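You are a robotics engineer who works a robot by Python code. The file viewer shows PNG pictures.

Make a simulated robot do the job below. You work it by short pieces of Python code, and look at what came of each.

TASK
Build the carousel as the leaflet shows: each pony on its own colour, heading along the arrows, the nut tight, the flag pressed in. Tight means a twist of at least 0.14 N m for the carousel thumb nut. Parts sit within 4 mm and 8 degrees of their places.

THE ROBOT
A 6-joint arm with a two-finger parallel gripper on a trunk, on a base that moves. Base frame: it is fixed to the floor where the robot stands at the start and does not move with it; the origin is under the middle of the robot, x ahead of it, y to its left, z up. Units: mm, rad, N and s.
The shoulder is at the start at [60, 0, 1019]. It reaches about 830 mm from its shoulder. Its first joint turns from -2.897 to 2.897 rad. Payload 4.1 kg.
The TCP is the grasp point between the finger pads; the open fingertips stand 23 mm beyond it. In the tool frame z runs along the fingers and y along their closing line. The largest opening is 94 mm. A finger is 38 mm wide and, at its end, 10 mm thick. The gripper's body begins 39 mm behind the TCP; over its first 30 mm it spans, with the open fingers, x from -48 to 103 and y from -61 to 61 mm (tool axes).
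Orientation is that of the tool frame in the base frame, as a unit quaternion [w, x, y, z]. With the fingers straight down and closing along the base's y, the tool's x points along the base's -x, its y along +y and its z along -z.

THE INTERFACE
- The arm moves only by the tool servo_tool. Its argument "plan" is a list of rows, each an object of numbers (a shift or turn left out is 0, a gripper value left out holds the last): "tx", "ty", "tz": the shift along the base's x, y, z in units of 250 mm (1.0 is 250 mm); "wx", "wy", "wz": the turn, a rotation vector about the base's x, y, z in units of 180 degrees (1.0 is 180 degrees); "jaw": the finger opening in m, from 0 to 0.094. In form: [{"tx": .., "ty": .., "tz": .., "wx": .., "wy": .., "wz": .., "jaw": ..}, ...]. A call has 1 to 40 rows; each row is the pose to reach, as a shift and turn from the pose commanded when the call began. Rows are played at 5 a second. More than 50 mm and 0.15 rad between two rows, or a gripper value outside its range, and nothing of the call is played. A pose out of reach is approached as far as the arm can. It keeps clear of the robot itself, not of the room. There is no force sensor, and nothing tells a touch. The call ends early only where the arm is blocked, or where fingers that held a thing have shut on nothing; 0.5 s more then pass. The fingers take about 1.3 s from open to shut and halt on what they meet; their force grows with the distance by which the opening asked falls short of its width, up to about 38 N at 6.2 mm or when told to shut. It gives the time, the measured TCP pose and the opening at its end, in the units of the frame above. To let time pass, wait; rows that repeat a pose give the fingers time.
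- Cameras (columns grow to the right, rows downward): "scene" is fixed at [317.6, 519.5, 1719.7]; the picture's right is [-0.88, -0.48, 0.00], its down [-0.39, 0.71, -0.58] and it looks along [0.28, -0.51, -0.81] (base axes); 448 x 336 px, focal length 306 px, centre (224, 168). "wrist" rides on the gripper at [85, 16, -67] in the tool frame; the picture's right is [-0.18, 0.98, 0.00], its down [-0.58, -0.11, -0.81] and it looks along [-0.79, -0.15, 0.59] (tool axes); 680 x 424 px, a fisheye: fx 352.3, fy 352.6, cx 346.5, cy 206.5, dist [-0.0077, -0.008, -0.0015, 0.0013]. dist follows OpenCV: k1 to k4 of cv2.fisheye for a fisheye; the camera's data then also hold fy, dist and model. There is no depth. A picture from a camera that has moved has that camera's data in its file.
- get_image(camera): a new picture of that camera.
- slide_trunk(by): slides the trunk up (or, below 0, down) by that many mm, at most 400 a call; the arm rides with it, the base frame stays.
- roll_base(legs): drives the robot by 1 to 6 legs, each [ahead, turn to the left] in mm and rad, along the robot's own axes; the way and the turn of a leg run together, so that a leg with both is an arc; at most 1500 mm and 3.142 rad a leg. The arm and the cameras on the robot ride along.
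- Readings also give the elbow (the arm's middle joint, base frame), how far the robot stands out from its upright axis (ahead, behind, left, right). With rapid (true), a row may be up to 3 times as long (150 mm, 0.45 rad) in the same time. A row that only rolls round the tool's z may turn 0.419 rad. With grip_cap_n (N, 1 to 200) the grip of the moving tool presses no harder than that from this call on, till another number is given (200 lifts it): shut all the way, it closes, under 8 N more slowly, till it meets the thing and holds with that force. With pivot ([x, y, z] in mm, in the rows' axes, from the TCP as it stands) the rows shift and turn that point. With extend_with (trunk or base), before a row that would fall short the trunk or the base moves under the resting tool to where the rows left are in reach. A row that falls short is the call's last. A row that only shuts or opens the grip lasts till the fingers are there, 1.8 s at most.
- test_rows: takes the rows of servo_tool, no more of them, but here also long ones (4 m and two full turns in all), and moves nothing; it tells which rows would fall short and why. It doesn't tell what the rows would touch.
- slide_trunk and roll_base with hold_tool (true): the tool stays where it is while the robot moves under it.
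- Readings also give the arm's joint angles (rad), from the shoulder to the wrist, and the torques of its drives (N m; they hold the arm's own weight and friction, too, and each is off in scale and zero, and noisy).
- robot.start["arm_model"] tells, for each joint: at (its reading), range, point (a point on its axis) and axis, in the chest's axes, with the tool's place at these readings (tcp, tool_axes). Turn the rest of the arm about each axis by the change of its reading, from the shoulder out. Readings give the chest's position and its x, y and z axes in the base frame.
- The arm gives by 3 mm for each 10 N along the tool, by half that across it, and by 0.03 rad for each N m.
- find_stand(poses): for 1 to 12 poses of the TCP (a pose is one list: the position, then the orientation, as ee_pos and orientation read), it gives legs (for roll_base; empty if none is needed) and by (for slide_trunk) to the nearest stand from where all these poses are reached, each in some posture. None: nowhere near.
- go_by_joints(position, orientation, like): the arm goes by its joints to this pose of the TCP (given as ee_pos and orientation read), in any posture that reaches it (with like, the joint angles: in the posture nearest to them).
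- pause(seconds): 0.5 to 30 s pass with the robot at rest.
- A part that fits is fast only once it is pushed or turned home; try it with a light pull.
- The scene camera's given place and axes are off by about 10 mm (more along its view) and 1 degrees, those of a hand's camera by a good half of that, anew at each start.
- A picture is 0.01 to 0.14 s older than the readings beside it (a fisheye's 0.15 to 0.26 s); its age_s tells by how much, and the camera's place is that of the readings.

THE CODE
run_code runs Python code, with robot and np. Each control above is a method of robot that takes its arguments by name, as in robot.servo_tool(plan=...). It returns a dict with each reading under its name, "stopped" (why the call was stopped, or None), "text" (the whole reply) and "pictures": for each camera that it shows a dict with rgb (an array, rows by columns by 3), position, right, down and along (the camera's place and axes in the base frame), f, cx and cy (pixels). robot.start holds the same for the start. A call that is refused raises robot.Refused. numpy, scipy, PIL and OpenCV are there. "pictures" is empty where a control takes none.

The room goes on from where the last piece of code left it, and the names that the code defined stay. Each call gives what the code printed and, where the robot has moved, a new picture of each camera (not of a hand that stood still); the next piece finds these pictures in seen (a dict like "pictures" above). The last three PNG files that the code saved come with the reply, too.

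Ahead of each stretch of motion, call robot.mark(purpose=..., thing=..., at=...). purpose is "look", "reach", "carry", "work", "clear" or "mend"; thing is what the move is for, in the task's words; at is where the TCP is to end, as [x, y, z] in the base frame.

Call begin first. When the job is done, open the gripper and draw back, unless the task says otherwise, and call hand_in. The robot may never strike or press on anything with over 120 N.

Request:
begin()

```text
The code runs in /workdir/runs/start0.
clock: 0.0
ee_pos: [284.9, -321.4, 1067.2]
orientation: [0.0, -0.001, 1.0, -0.001]
width: 93.9
joint angles: [0.96, 0.091, 0.0, 1.836, 0.0, 1.215, -0.96]
joint torques: [0.02, -10.34, -0.48, -6.81, -0.15, 0.31, 0.22]
elbow: [97.7, -53.0, 1326.8]
trunk travel left (down, up): [-449.0, 141.0]
robot x, y, heading: [2.2, -0.5, -0.002]
stands out: [337.0, 255.0, 275.0, 383.0]
chest position: [0.0, 0.2, 1018.6]
chest axes: [[1.0, 0.0, 0.0], [0.0, 1.0, 0.0], [0.0, 0.0, 1.0]]
at 0 s; pictures: scene, wrist
```

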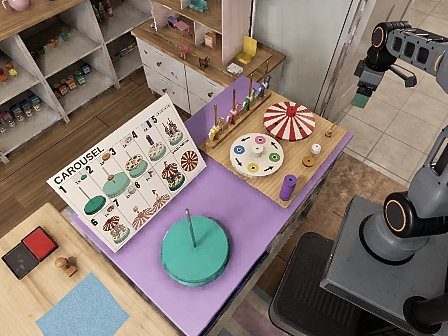

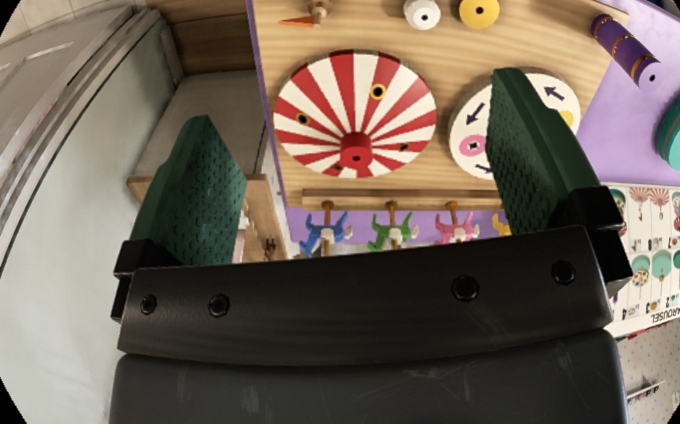

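```python
import cv2, json
from PIL import Image
s=robot.start
for k,v in s.items():
    if k!='pictures': print(k, v)
for c,p in s['pictures'].items():
    print(c,{k:(v if k!='rgb' else v.shape) for k,v in p.items()})
im=s['pictures']['scene']['rgb']
Image.fromarray(im).resize((448*3,336*3),Image.LANCZOS).save('scene3.png')
Image.fromarray(im[85:260,40:215]).resize((175*7,175*7),Image.LANCZOS).save('leaf.png')
Image.fromarray(s['pictures']['wrist']['rgb']).resize((1360,848),Image.LANCZOS).save('w.png')
```

```text
stopped None
text clock: 0.0
ee_pos: [284.9, -321.4, 1067.2]
orientation: [0.0, -0.001, 1.0, -0.001]
width: 93.9
joint angles: [0.96, 0.091, 0.0, 1.836, 0.0, 1.215, -0.96]
joint torques: [0.02, -10.34, -0.48, -6.81, -0.15, 0.31, 0.22]
elbow: [97.7, -53.0, 1326.8]
trunk travel left (down, up): [-449.0, 141.0]
robot x, y, heading: [2.2, -0.5, -0.002]
stands out: [337.0, 255.0, 275.0, 383.0]
chest position: [0.0, 0.2, 1018.6]
chest axes: [[1.0, 0.0, 0.0], [0.0, 1.0, 0.0], [0.0, 0.0, 1.0]]
clock 0.0
ee_pos [284.9, -321.4, 1067.2]
orientation [0.0, -0.001, 1.0, -0.001]
width 93.9
joint angles [0.96, 0.091, 0.0, 1.836, 0.0, 1.215, -0.96]
joint torques [0.02, -10.34, -0.48, -6.81, -0.15, 0.31, 0.22]
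elbow [97.7, -53.0, 1326.8]
trunk travel left (down, up) [-449.0, 141.0]
robot x, y, heading [2.2, -0.5, -0.002]
stands out [337.0, 255.0, 275.0, 383.0]
chest position [0.0, 0.2, 1018.6]
chest axes [[1.0, 0.0, 0.0], [0.0, 1.0, 0.0], [0.0, 0.0, 1.0]]
arm_model {'at': [0.96063, 0.09093, 0.0, 1.83574, 0.0, 1.21492, -0.96063], 'range': [[-2.86234, 2.86234], [-1.46608, 2.05949], [0.0, 0.0], [0.03491, 2.56563], [-2.86234, 2.86234], [-2.00713, 2.00713], [-3.00197, 3.00197]], 'point': [[60.0, 0.0, -160.8], [60.0, 0.0, 0.1], [64.9, -7.0, 93.3], [96.9, -52.8, 307.7], [162.1, -145.9, 304.1], [285.1, -321.9, 224.3], [285.1, -321.9, 154.3]], 'axis': [[0.0, 0.0, -1.0], [0.8196, 0.573, 0.0], [0.0, 0.0, 0.0], [0.8196, 0.573, 0.0], [0.537, -0.7682, -0.3484], [0.8196, 0.573, -0.0001], [-0.0001, 0.0, -1.0]], 'slides': [False, False, False, False, False, False, False], 'tcp': [285.0, -321.9, 47.3], 'tool_axes': [[-1.0, 0.0, 0.0001], [0.0, 1.0, 0.0], [-0.0001, 0.0, -1.0]]}
scene {'position': array([ 317.6,  519.5, 1719.7]), 'right': array([-0.8792, -0.4764,  0.    ]), 'down': array([-0.3872,  0.7147, -0.5825]), 'along': array([ 0.2775, -0.5121, -0.8129]), 'f': 306.0, 'cx': 224.0, 'cy': 168.0, 'age_s': 0.081, 'rgb': (336, 448, 3)}
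wrist {'position': array([ 200.6, -307.1, 1133.2]), 'right': array([ 1.847e-01,  9.828e-01, -6.000e-04]), 'down': array([ 0.5818, -0.1088,  0.806 ]), 'along': array([ 0.792 , -0.1492, -0.5919]), 'f': 352.3, 'cx': 346.5, 'cy': 206.5, 'fy': 352.6, 'dist': array([-0.0077, -0.008 , -0.0015,  0.0013]), 'model': 'fisheye', 'age_s': 0.186, 'rgb': (424, 680, 3)}
at 0 s; pictures: scene3.png, leaf.png, w.png
```

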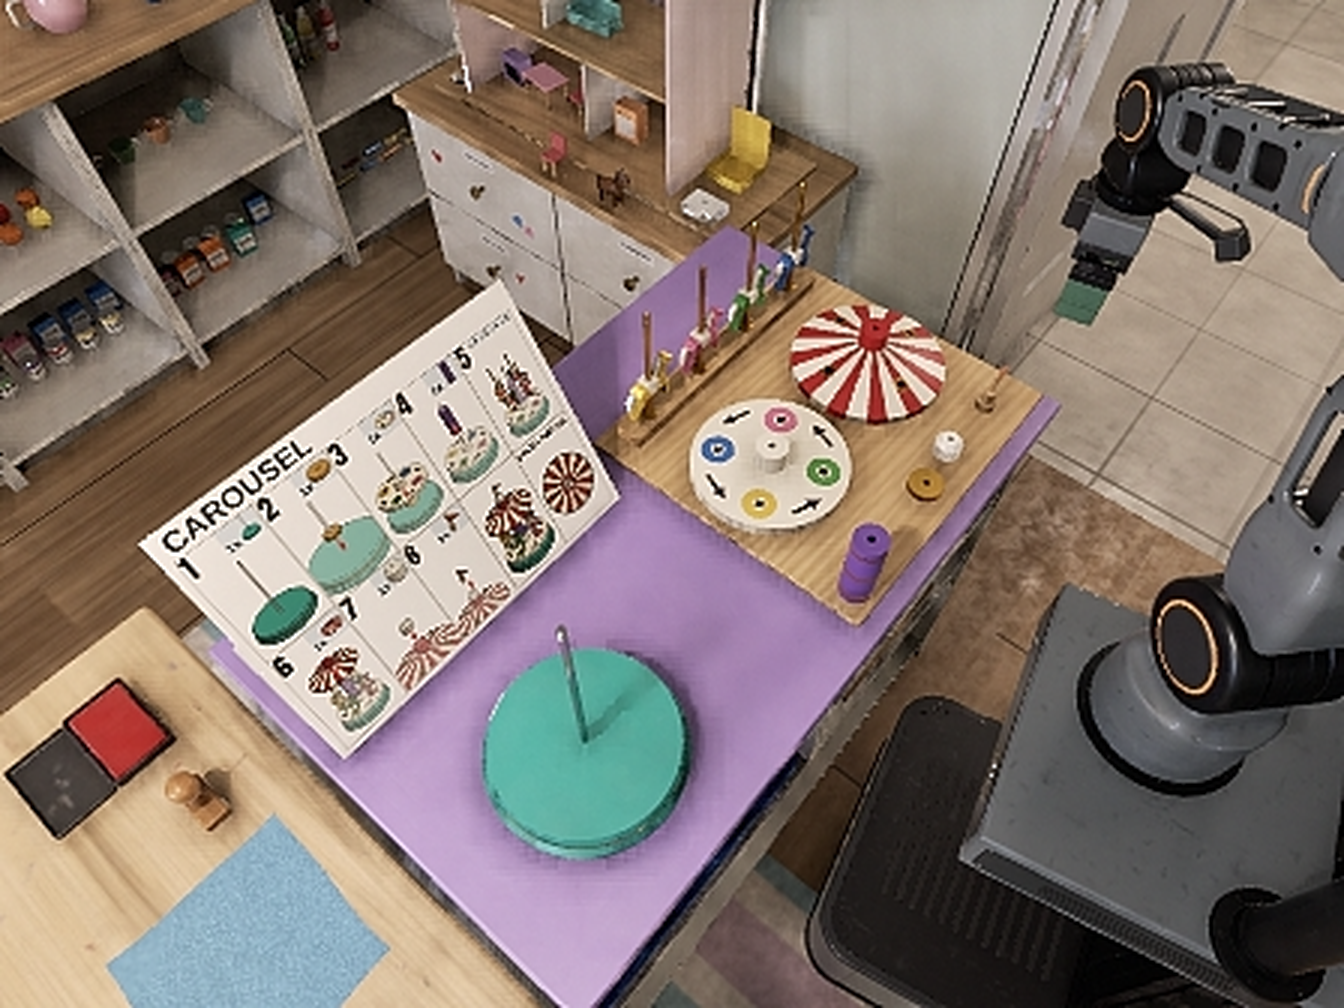

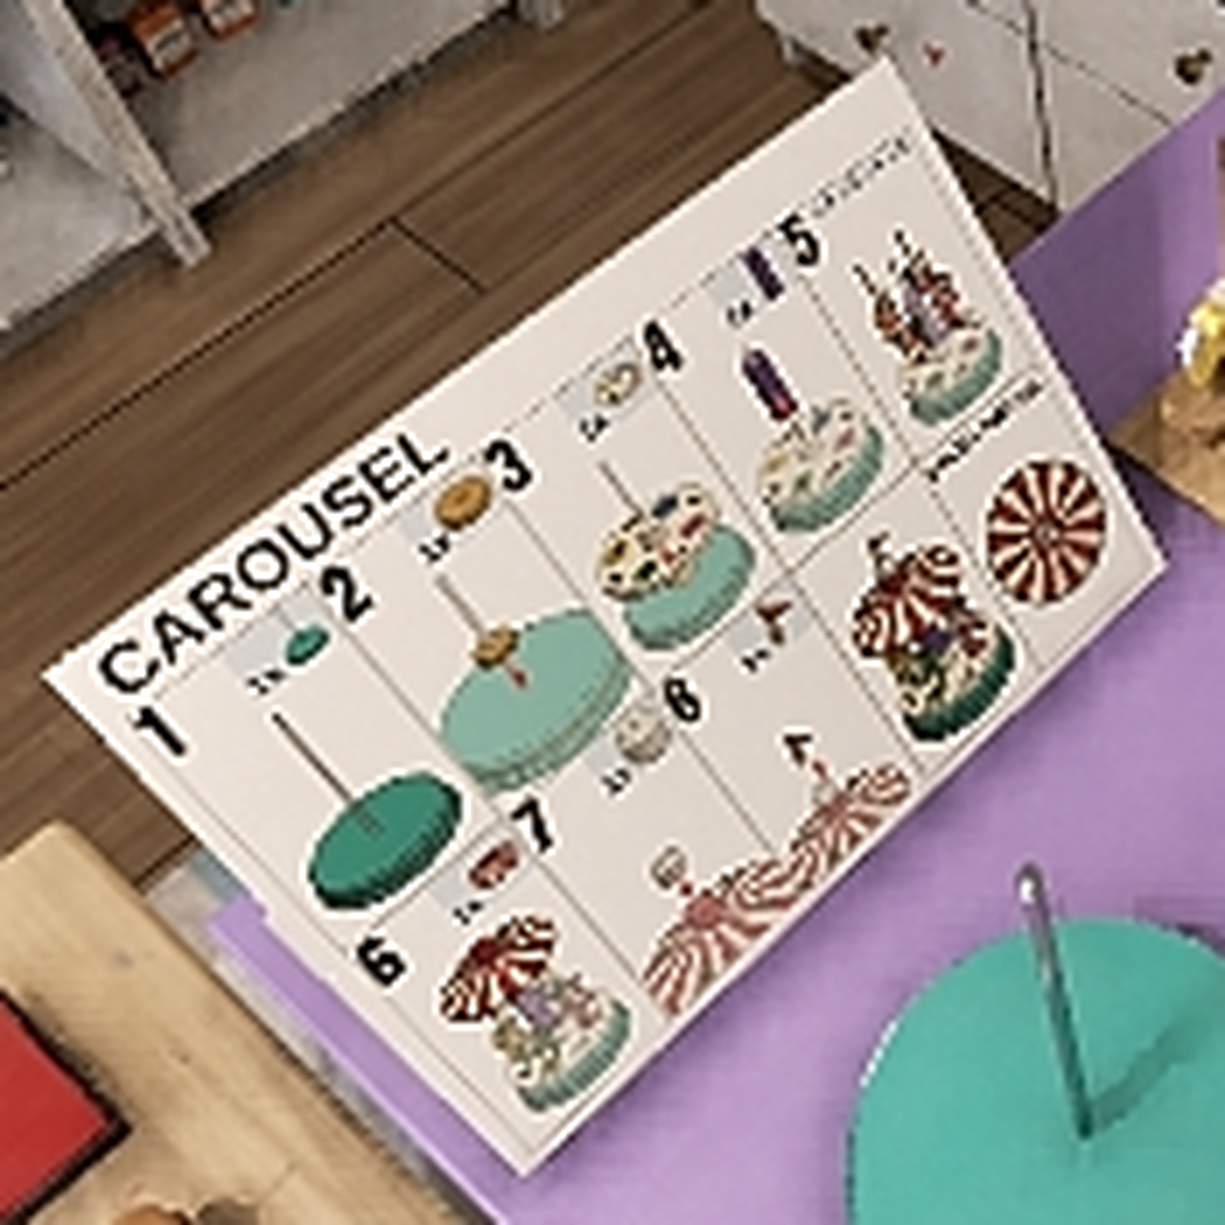

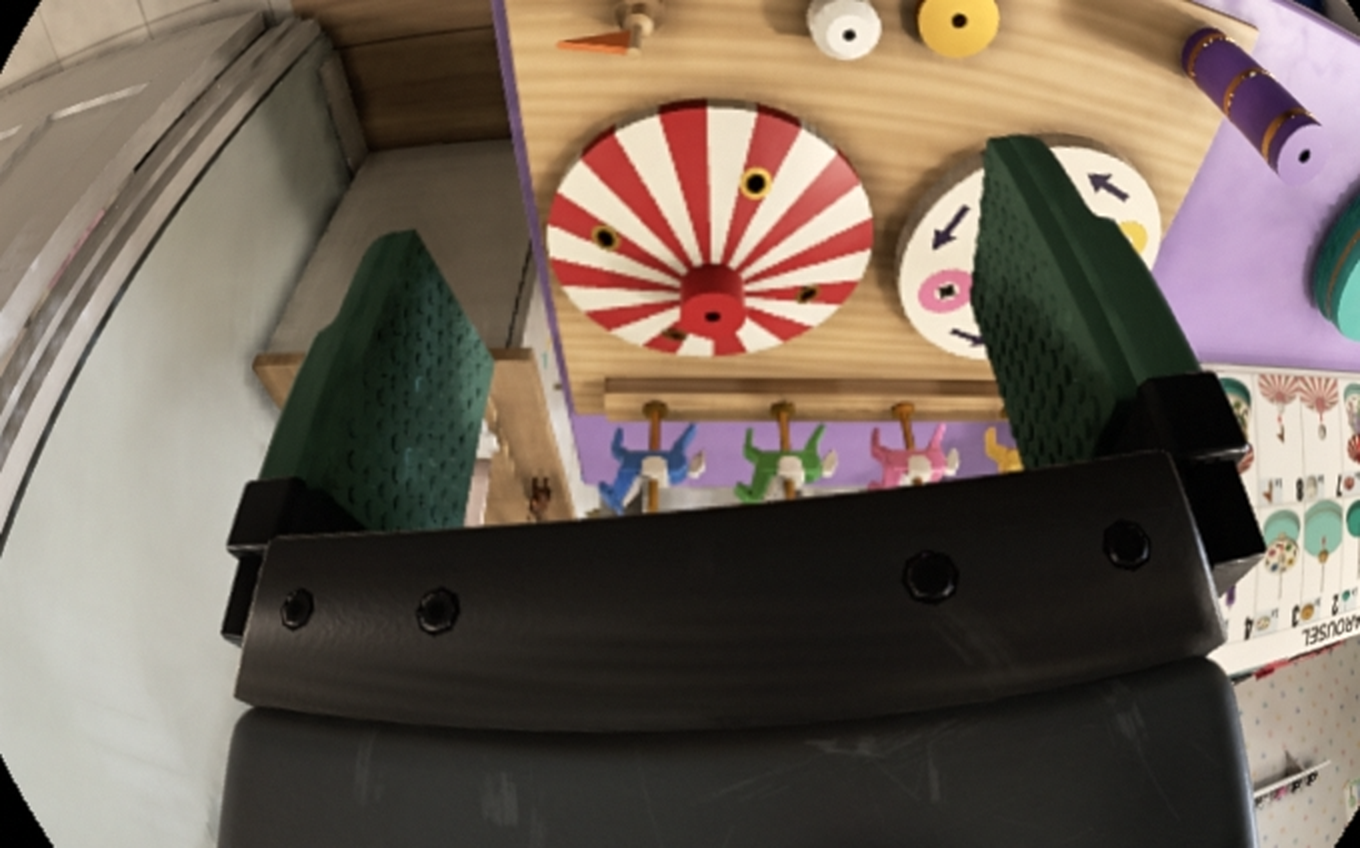

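```python
from scipy.spatial.transform import Rotation as Rot
from scipy.optimize import least_squares
np.set_printoptions(precision=2,suppress=True,linewidth=160)
def camR(p):
    R=np.array([p['right'],p['down'],p['along']],float).T
    U,_,Vt=np.linalg.svd(R); return U@Vt
def ray(p,u,v):
    if p.get('model')=='fisheye':
        x=(u-p['cx'])/p['f']; y=(v-p['cy'])/p['fy']; td=np.hypot(x,y); t=td
        k=p['dist']
        for _ in range(20):
            t=td/(1+k[0]*t**2+k[1]*t**4+k[2]*t**6+k[3]*t**8)
        d=np.array([np.sin(t)*x/max(td,1e-12),np.sin(t)*y/max(td,1e-12),np.cos(t)])
    else:
        d=np.array([(u-p['cx'])/p['f'],(v-p['cy'])/p['f'],1.]); d/=np.linalg.norm(d)
    return np.array(p['position'],float),camR(p)@d
def proj(p,X):
    X=np.atleast_2d(np.array(X,float)); c=(X-p['position'])@camR(p)
    if p.get('model')=='fisheye':
        r=np.hypot(c[:,0],c[:,1]); t=np.arctan2(r,c[:,2]); k=p['dist']
        td=t*(1+k[0]*t**2+k[1]*t**4+k[2]*t**6+k[3]*t**8)
        r=np.maximum(r,1e-12)
        o=np.stack([p['cx']+p['f']*td*c[:,0]/r,p['cy']+p['fy']*td*c[:,1]/r],1)
    else:
        o=np.stack([p['cx']+p['f']*c[:,0]/c[:,2],p['cy']+p['f']*c[:,1]/c[:,2]],1)
    return o if len(o)>1 else o[0]
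def onz(p,u,v,z):
    o,d=ray(p,u,v); return o+d*(z-o[2])/d[2]
def tri(obs):
    A=np.zeros((3,3)); b=np.zeros(3); rs=[]
    for p,u,v in obs:
        o,d=ray(p,u,v); M=np.eye(3)-np.outer(d,d); A+=M; b+=M@o; rs.append((o,M))
    X=np.linalg.solve(A,b)
    return X,np.array([np.linalg.norm(M@(X-o)) for o,M in rs])
def crop(p,x0,y0,x1,y1,sc,name,grid=10,marks=None):
    im=p['rgb'] if isinstance(p,dict) else p
    c=im[y0:y1,x0:x1]
    c=cv2.resize(c,None,fx=sc,fy=sc,interpolation=cv2.INTER_CUBIC).copy()
    if grid:
        for x in range((x0//grid+1)*grid,x1,grid):
            X=int((x-x0+.5)*sc); cv2.line(c,(X,0),(X,8),(0,255,255),1); cv2.putText(c,str(x),(X-12,20),0,0.4,(0,255,255),1)
        for y in range((y0//grid+1)*grid,y1,grid):
            Y=int((y-y0+.5)*sc); cv2.line(c,(0,Y),(8,Y),(0,255,255),1); cv2.putText(c,str(y),(10,Y+4),0,0.4,(0,255,255),1)
    if marks is not None:
        for m in np.atleast_2d(marks):
            cv2.circle(c,(int(round((m[0]-x0+.5)*sc)),int(round((m[1]-y0+.5)*sc))),1,(0,255,0),-1)
    Image.fromarray(c).save(name)
S0=s['pictures']['scene']; W0=s['pictures']['wrist']
pts={'washer':((925,483),(959,20)),'nut':((948,440),(849,34)),'canopy':((875,327),(712,316)),'col':((872,538),(1304,156)),'pink':((781,419),(947,291)),'flagtop':((1002,369),(636,48)),'traycorner':((856,624),(1256,28))}
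for k,(a,b) in pts.items():
    print(k,tri([(S0,(a[0]+.5)/3-.5,(a[1]+.5)/3-.5),(W0,(b[0]+.5)/2-.5,(b[1]+.5)/2-.5)]))
crop(S0,195,50,360,215,7,'a.png')
crop(S0,150,195,245,295,10,'b.png')
# rectify leaflet
src=np.float32([[40+45/7,85+675/7],[40+885/7,85+58/7],[40+1167/7,85+567/7],[40+525/7,85+1177/7]])-.5
dst=np.float32([[0,0],[1400,0],[1400,900],[0,900]])
H=cv2.getPerspectiveTransform(src,dst)
Image.fromarray(cv2.warpPerspective(S0['rgb'],H,(1400,900),flags=cv2.INTER_CUBIC)).save('c.png')
```

```text
washer (array([ 352.24, -210.7 ,  824.32]), array([17.58, 17.58]))
nut (array([ 348.08, -268.61,  844.76]), array([18.46, 18.46]))
canopy (array([ 491.5 , -360.85,  876.97]), array([24.46, 24.46]))
col (array([374.02, -47.25, 907.23]), array([15.71, 15.71]))
pink (array([ 546.57, -210.34,  823.  ]), array([23.15, 23.15]))
flagtop (array([ 321.43, -355.66,  897.37]), array([21.81, 21.81]))
traycorner (array([355.23,  -6.65, 801.36]), array([16.72, 16.72]))
at 0 s; pictures: a.png, b.png, c.png
```

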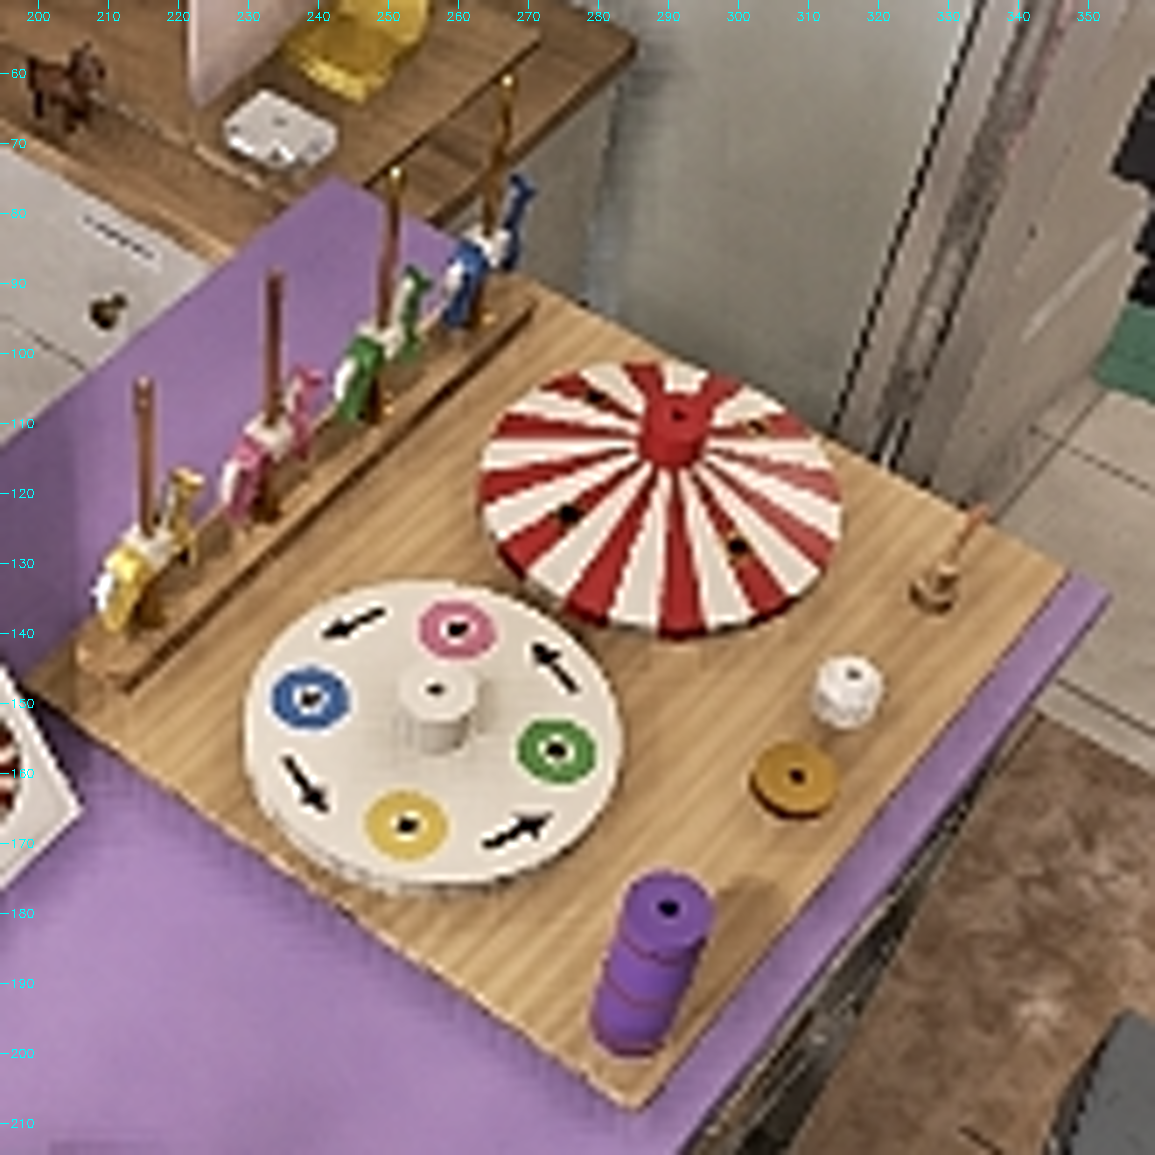

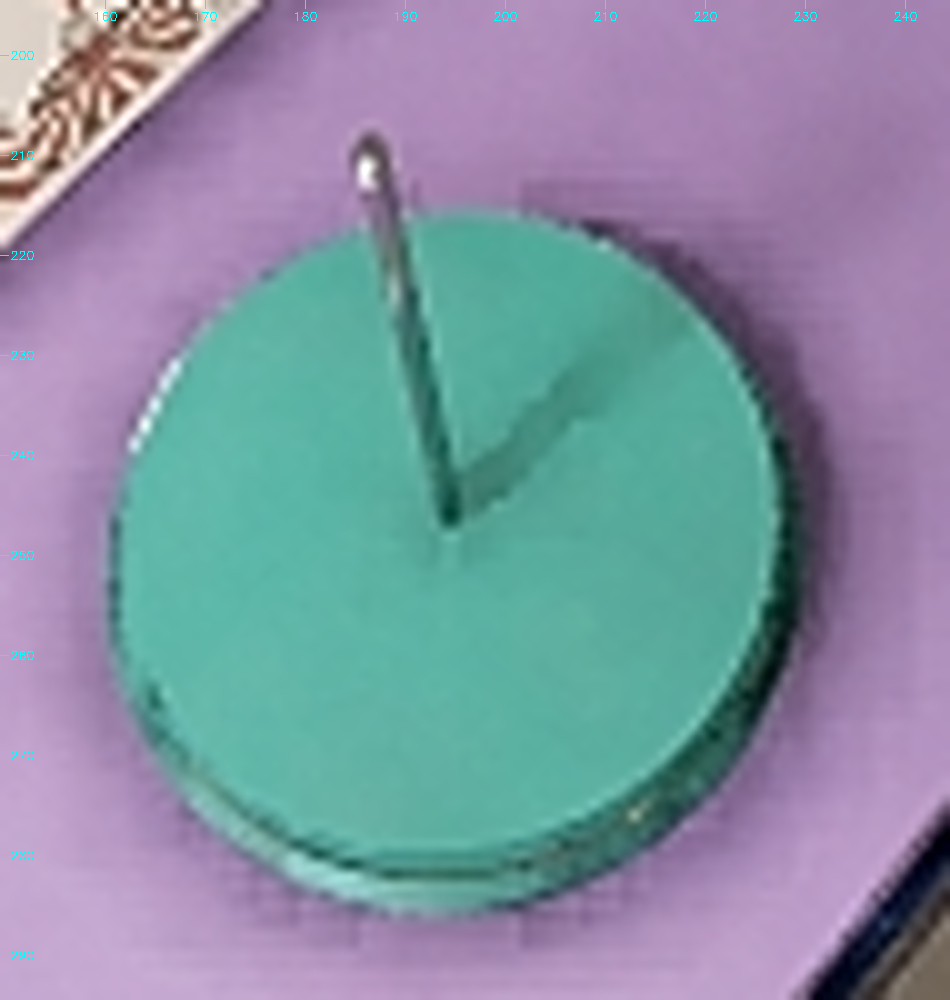

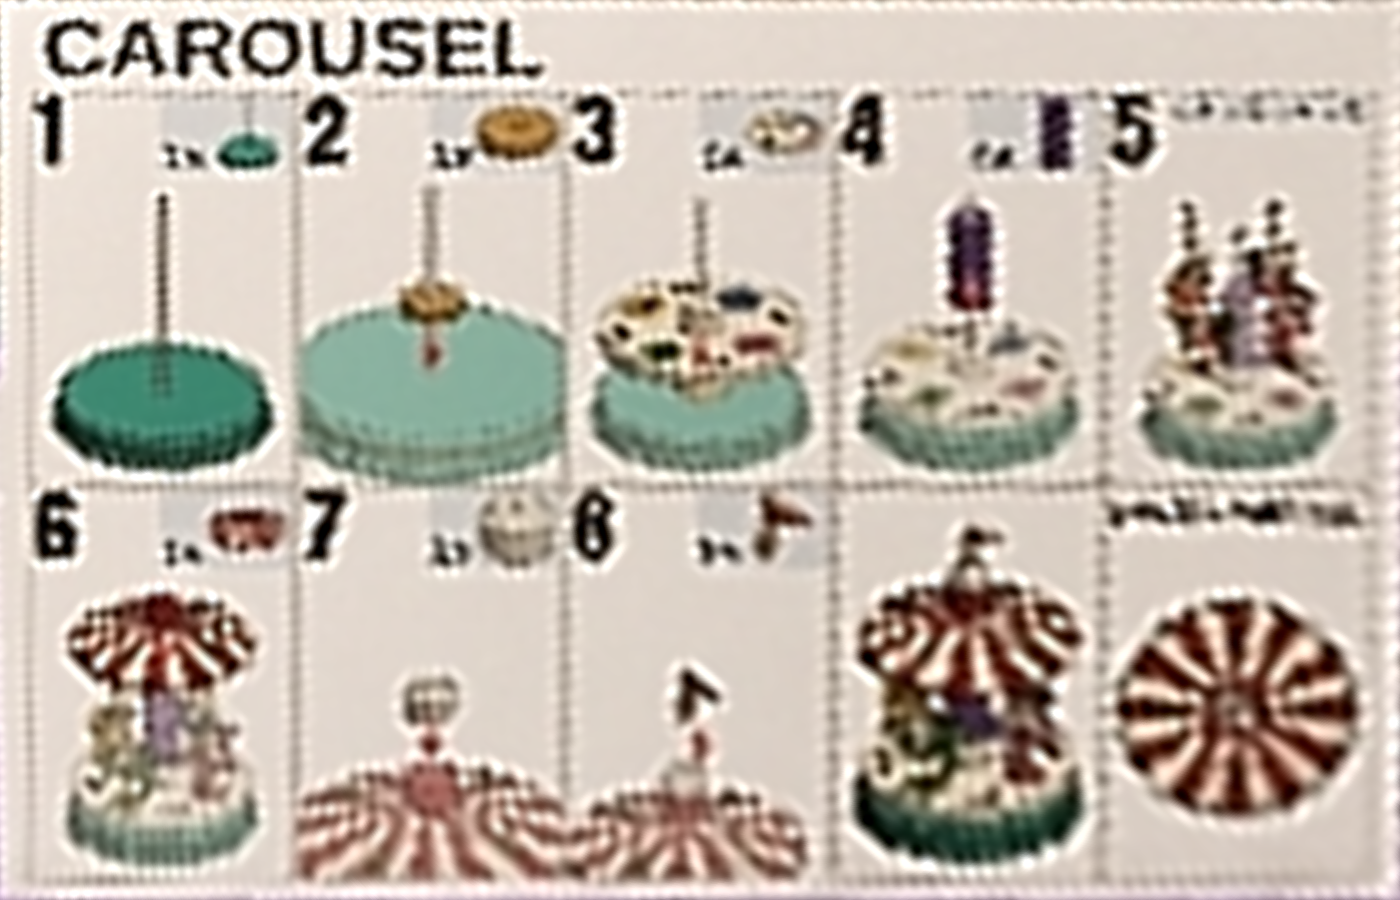

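```python
for z in (780,800,820):
    print(z)
    for k,(u,v) in {'axle foot':(194.5,246.5),'yellow foot':(216,138),'pink foot':(233,123),'green foot':(249,109),'blue foot':(264,95.5),'tray fl':(285,207.5),'tray fr':(347,131),'tray br':(268,89),'tray bl':(197,148),'washer':(308.2,160.4),'plat':(256.5,154.2)}.items():
        print('  ',k,onz(S0,u,v,z))
    for k,(u,v) in {'washer':(959,20),'blue foot':(655,408),'green foot':(783,408),'pink foot':(903,409),'tray fl':(1256,28),'tray br':(577,413)}.items():
        print('   W',k,onz(W0,u/2-.25,v/2-.25,z))
print(proj(S0,s['ee_pos']), proj(S0,[60,0,1019]),proj(S0,[285,-321.9,1018.6+224.3]))
crop(S0,335,10,448,125,9,'a.png',marks=proj(S0,[s['ee_pos'],[285,-321.9,1018.6+224.3],[285-19,-321.4+57,1067.2-23],[285+19,-321.4+57,1067.2-23],[285-19,-321.4-47,1067.2-23],[285+19,-321.4-47,1067.2-23]]))
crop(W0,260,0,520,270,5,'b.png',grid=20)
crop(W0,440,0,680,340,4,'c.png',grid=20)
print([m for m in dir(robot) if not m.startswith('_')])
```

```text
780
   axle foot [574.35 243.3  780.  ]
   yellow foot [ 738.43 -188.9   780.  ]
   pink foot [ 716.36 -296.18  780.  ]
   green foot [ 693.62 -404.48  780.  ]
   blue foot [ 671.72 -516.08  780.  ]
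   tray fl [372.88 -25.27 780.  ]
   tray fr [ 280.77 -480.43  780.  ]
   tray br [ 673.69 -565.79  780.  ]
   tray bl [ 778.95 -107.29  780.  ]
   washer [ 370.78 -258.43  780.  ]
   plat [ 558.42 -191.25  780.  ]
   W washer [ 353.17 -192.84  780.  ]
   W blue foot [ 659.64 -426.45  780.  ]
   W green foot [ 679.41 -320.58  780.  ]
   W pink foot [ 700.1  -216.71  780.  ]
   W tray fl [346.79  13.71 780.  ]
   W tray br [ 654.23 -493.82  780.  ]
800
   axle foot [568.89 249.17 800.  ]
   yellow foot [ 729.47 -173.82  800.  ]
   pink foot [ 707.87 -278.82  800.  ]
   green foot [ 685.62 -384.82  800.  ]
   blue foot [ 664.18 -494.04  800.  ]
   tray fl [371.7  -13.67 800.  ]
   tray fr [ 281.56 -459.15  800.  ]
   tray br [ 666.12 -542.69  800.  ]
   tray bl [769.13 -93.95 800.  ]
   washer [ 369.65 -241.87  800.  ]
   plat [ 553.29 -176.12  800.  ]
   W washer [ 344.53 -199.31  800.  ]
   W blue foot [ 633.64 -419.69  800.  ]
   W green foot [ 652.29 -319.81  800.  ]
   W pink foot [ 671.82 -221.83  800.  ]
   W tray fl [338.51  -4.45 800.  ]
   W tray br [ 628.54 -483.25  800.  ]
820
   axle foot [563.43 255.05 820.  ]
   yellow foot [ 720.51 -158.74  820.  ]
   pink foot [ 699.38 -261.46  820.  ]
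   green foot [ 677.62 -365.15  820.  ]
   blue foot [ 656.64 -472.    820.  ]
   tray fl [370.53  -2.08 820.  ]
   tray fr [ 282.34 -437.87  820.  ]
   tray br [ 658.54 -519.6   820.  ]
   tray bl [759.32 -80.61 820.  ]
   washer [ 368.52 -225.31  820.  ]
   plat [ 548.17 -160.99  820.  ]
   W washer [ 335.89 -205.78  820.  ]
   W blue foot [ 607.65 -412.93  820.  ]
   W green foot [ 625.18 -319.05  820.  ]
   W pink foot [ 643.53 -226.95  820.  ]
   W tray fl [330.23 -22.62 820.  ]
   W tray br [ 602.85 -472.67  820.  ]
[362.02 101.05] [413.81 222.7 ] [386.38  50.43]
['Refused', 'start']
at 0 s; pictures: a.png, b.png, c.png
```

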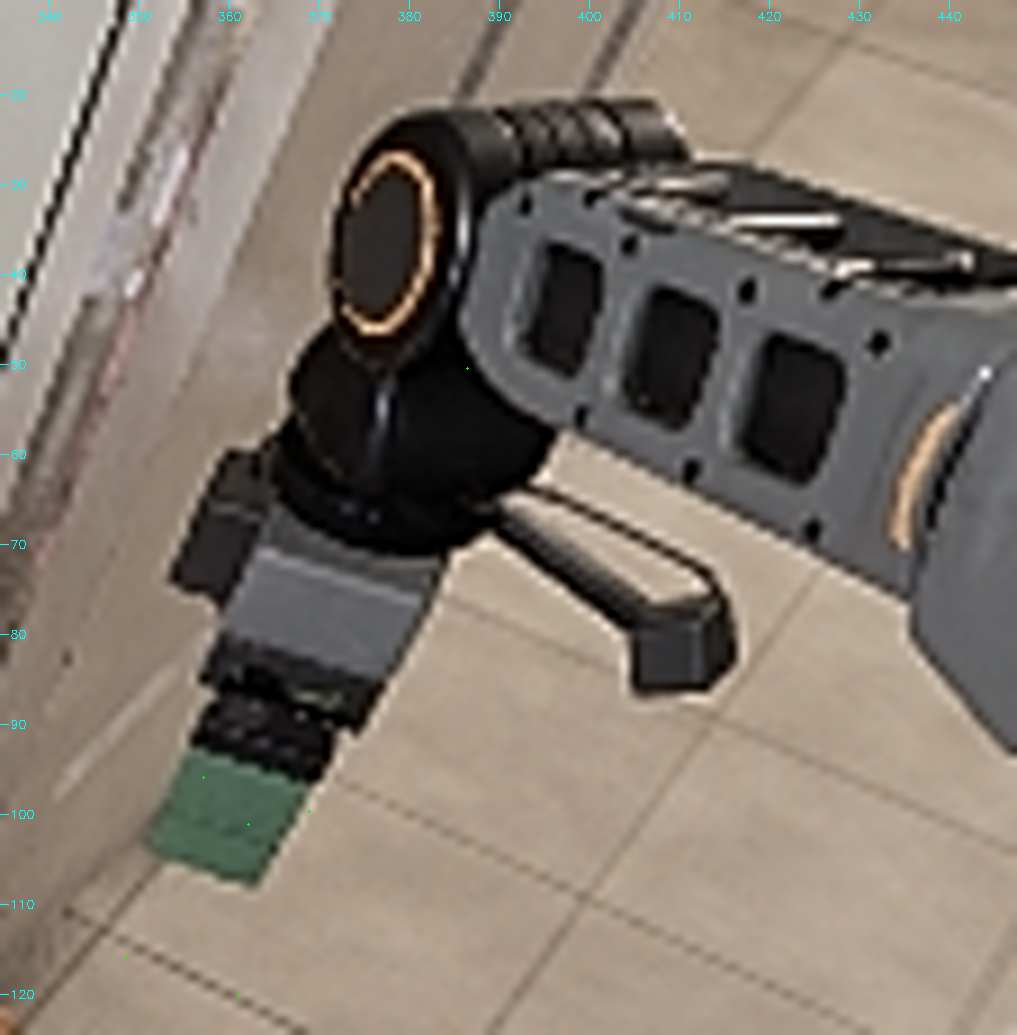

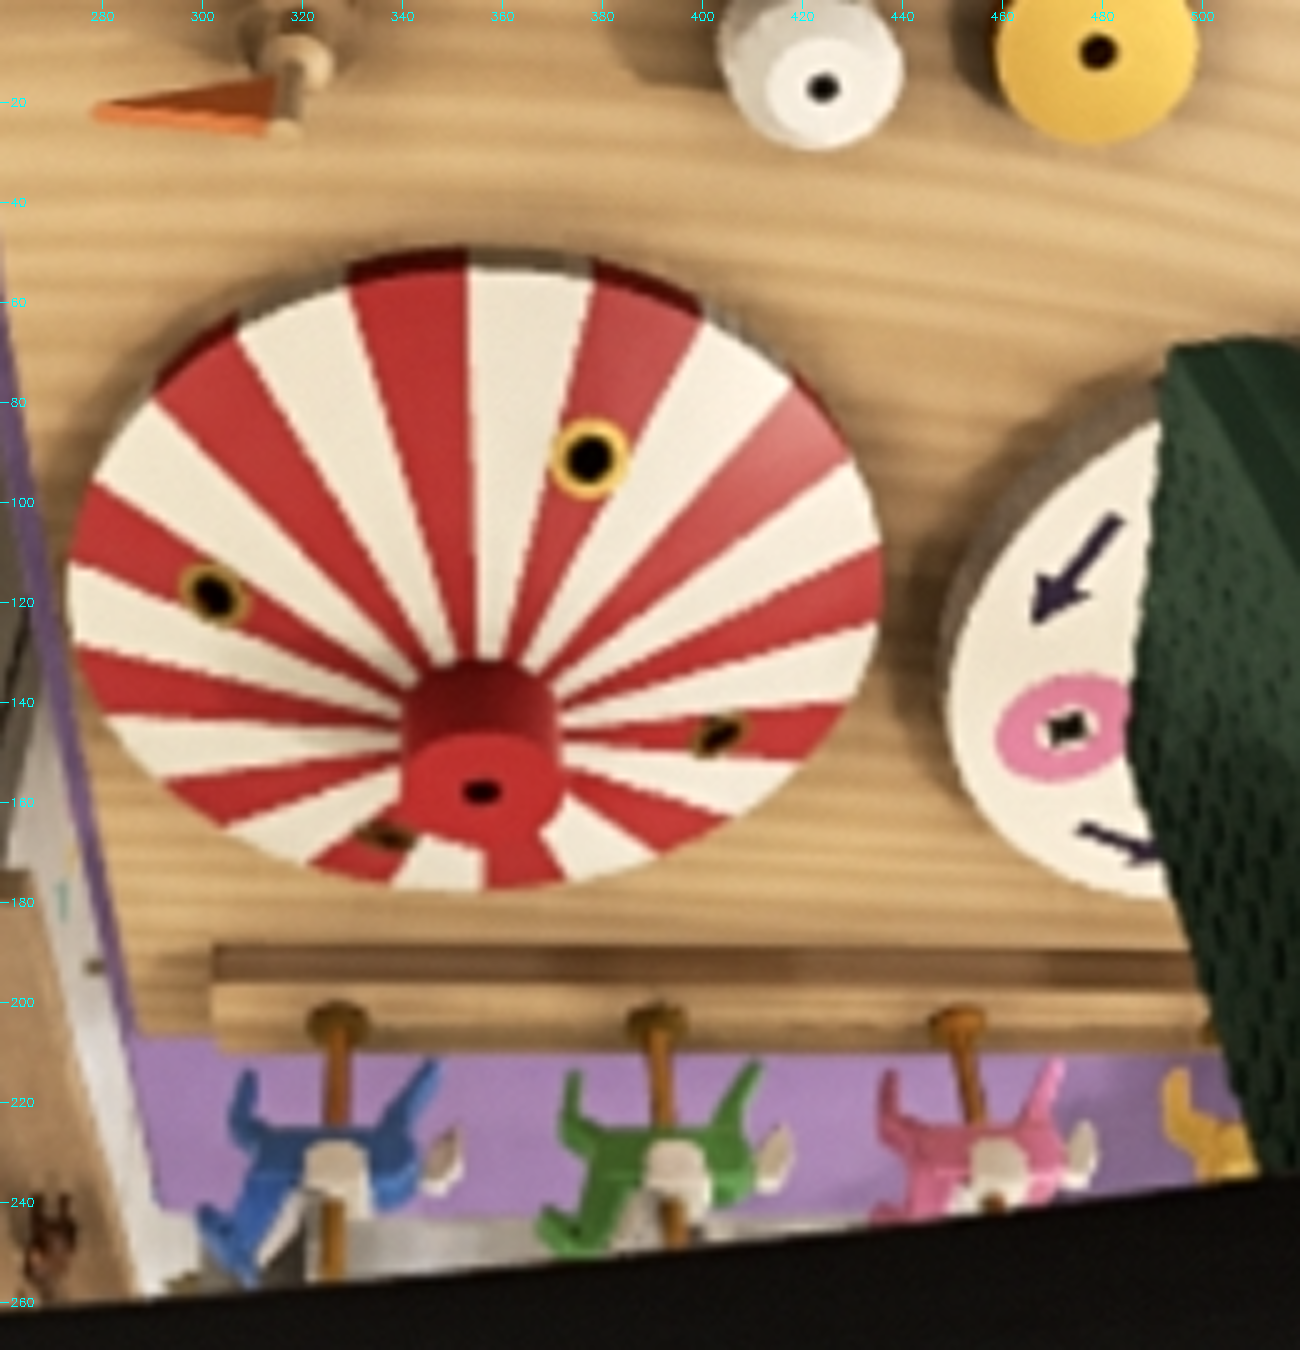

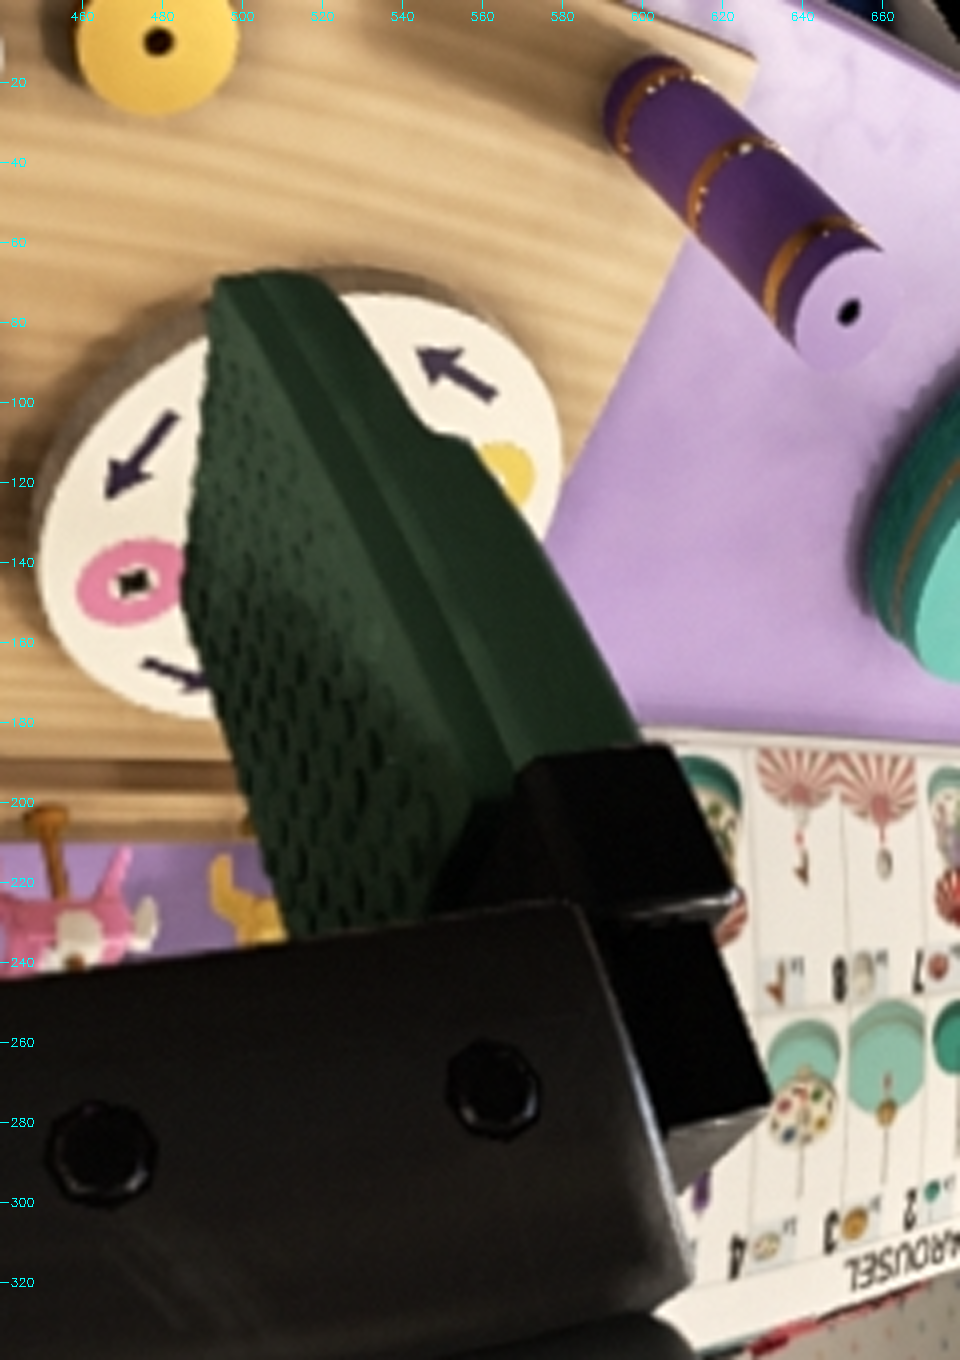

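```python
def q2R(q): return Rot.from_quat([q[1],q[2],q[3],q[0]]).as_matrix()
def R2q(R):
    q=Rot.from_matrix(R).as_quat(); return [q[3],q[0],q[1],q[2]]
R0=np.diag([-1.,1,-1])
AM=s['arm_model']
def fk(j,chest=(0,0,1018.6),axes=np.eye(3)):
    R=np.eye(3); t=np.zeros(3)
    for i in range(7):
        a=np.array(AM['axis'][i]); 
        if np.linalg.norm(a)<.5: continue
        a=a/np.linalg.norm(a); p=np.array(AM['point'][i])
        Ri=Rot.from_rotvec(a*(j[i]-AM['at'][i])).as_matrix()
        t=t+R@(p-Ri@p); R=R@Ri
    A=np.array(axes).T
    return A@(R@np.array(AM['tcp'])+t)+np.array(chest), A@R@np.array(AM['tool_axes']).T
print(fk(s['joint angles']))
g=robot.get_image(camera='wrist'); print({k:v for k,v in g.items() if k!='pictures'}); print({k:v for k,v in g['pictures']['wrist'].items() if k!='rgb'})
Rt=q2R(s['orientation'])
print(Rt.T@(W0['position']-s['ee_pos'])); print(np.round(Rt.T@camR(W0),4).T.tolist())
tp=np.array([[19,47,23],[-19,47,23],[19,57,23],[19,-47,23],[-19,-47,23],[19,-57,23],[0,0,0],[0,0,23]])
mk=proj(W0,tp@R0.T+W0['position']-R0@np.array([85,16,-67]))
print(mk)
crop(W0,100,80,280,290,6,'a.png',marks=mk)
crop(W0,460,50,640,260,6,'b.png',marks=mk)
crop(S0,180,150,448,336,5,'c.png',grid=20)
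```

```text
(array([ 285.16, -321.69, 1065.79]), array([[-1.,  0., -0.],
       [-0.,  1.,  0.],
       [ 0.,  0., -1.]]))
{'stopped': None, 'text': 'taken', 'taken': ''}
{'position': array([ 200.6, -307.1, 1133.2]), 'right': array([ 0.18,  0.98, -0.  ]), 'down': array([ 0.58, -0.11,  0.81]), 'along': array([ 0.79, -0.15, -0.59]), 'f': 352.3, 'cx': 346.5, 'cy': 206.5, 'fy': 352.6, 'dist': array([-0.01, -0.01, -0.  ,  0.  ]), 'model': 'fisheye', 'age_s': 0.186}
[ 84.27  14.34 -66.03]
[[-0.1866, 0.9824, -0.0013], [-0.5816, -0.1116, -0.8058], [-0.7918, -0.1496, 0.5922]]
[[481.93  87.45]
 [473.62 167.09]
 [510.69  85.77]
 [205.34 128.9 ]
 [245.85 194.28]
 [182.74 134.34]
 [346.55 197.46]
 [346.58 145.93]]
at 0 s; pictures: a.png, b.png, c.png
```

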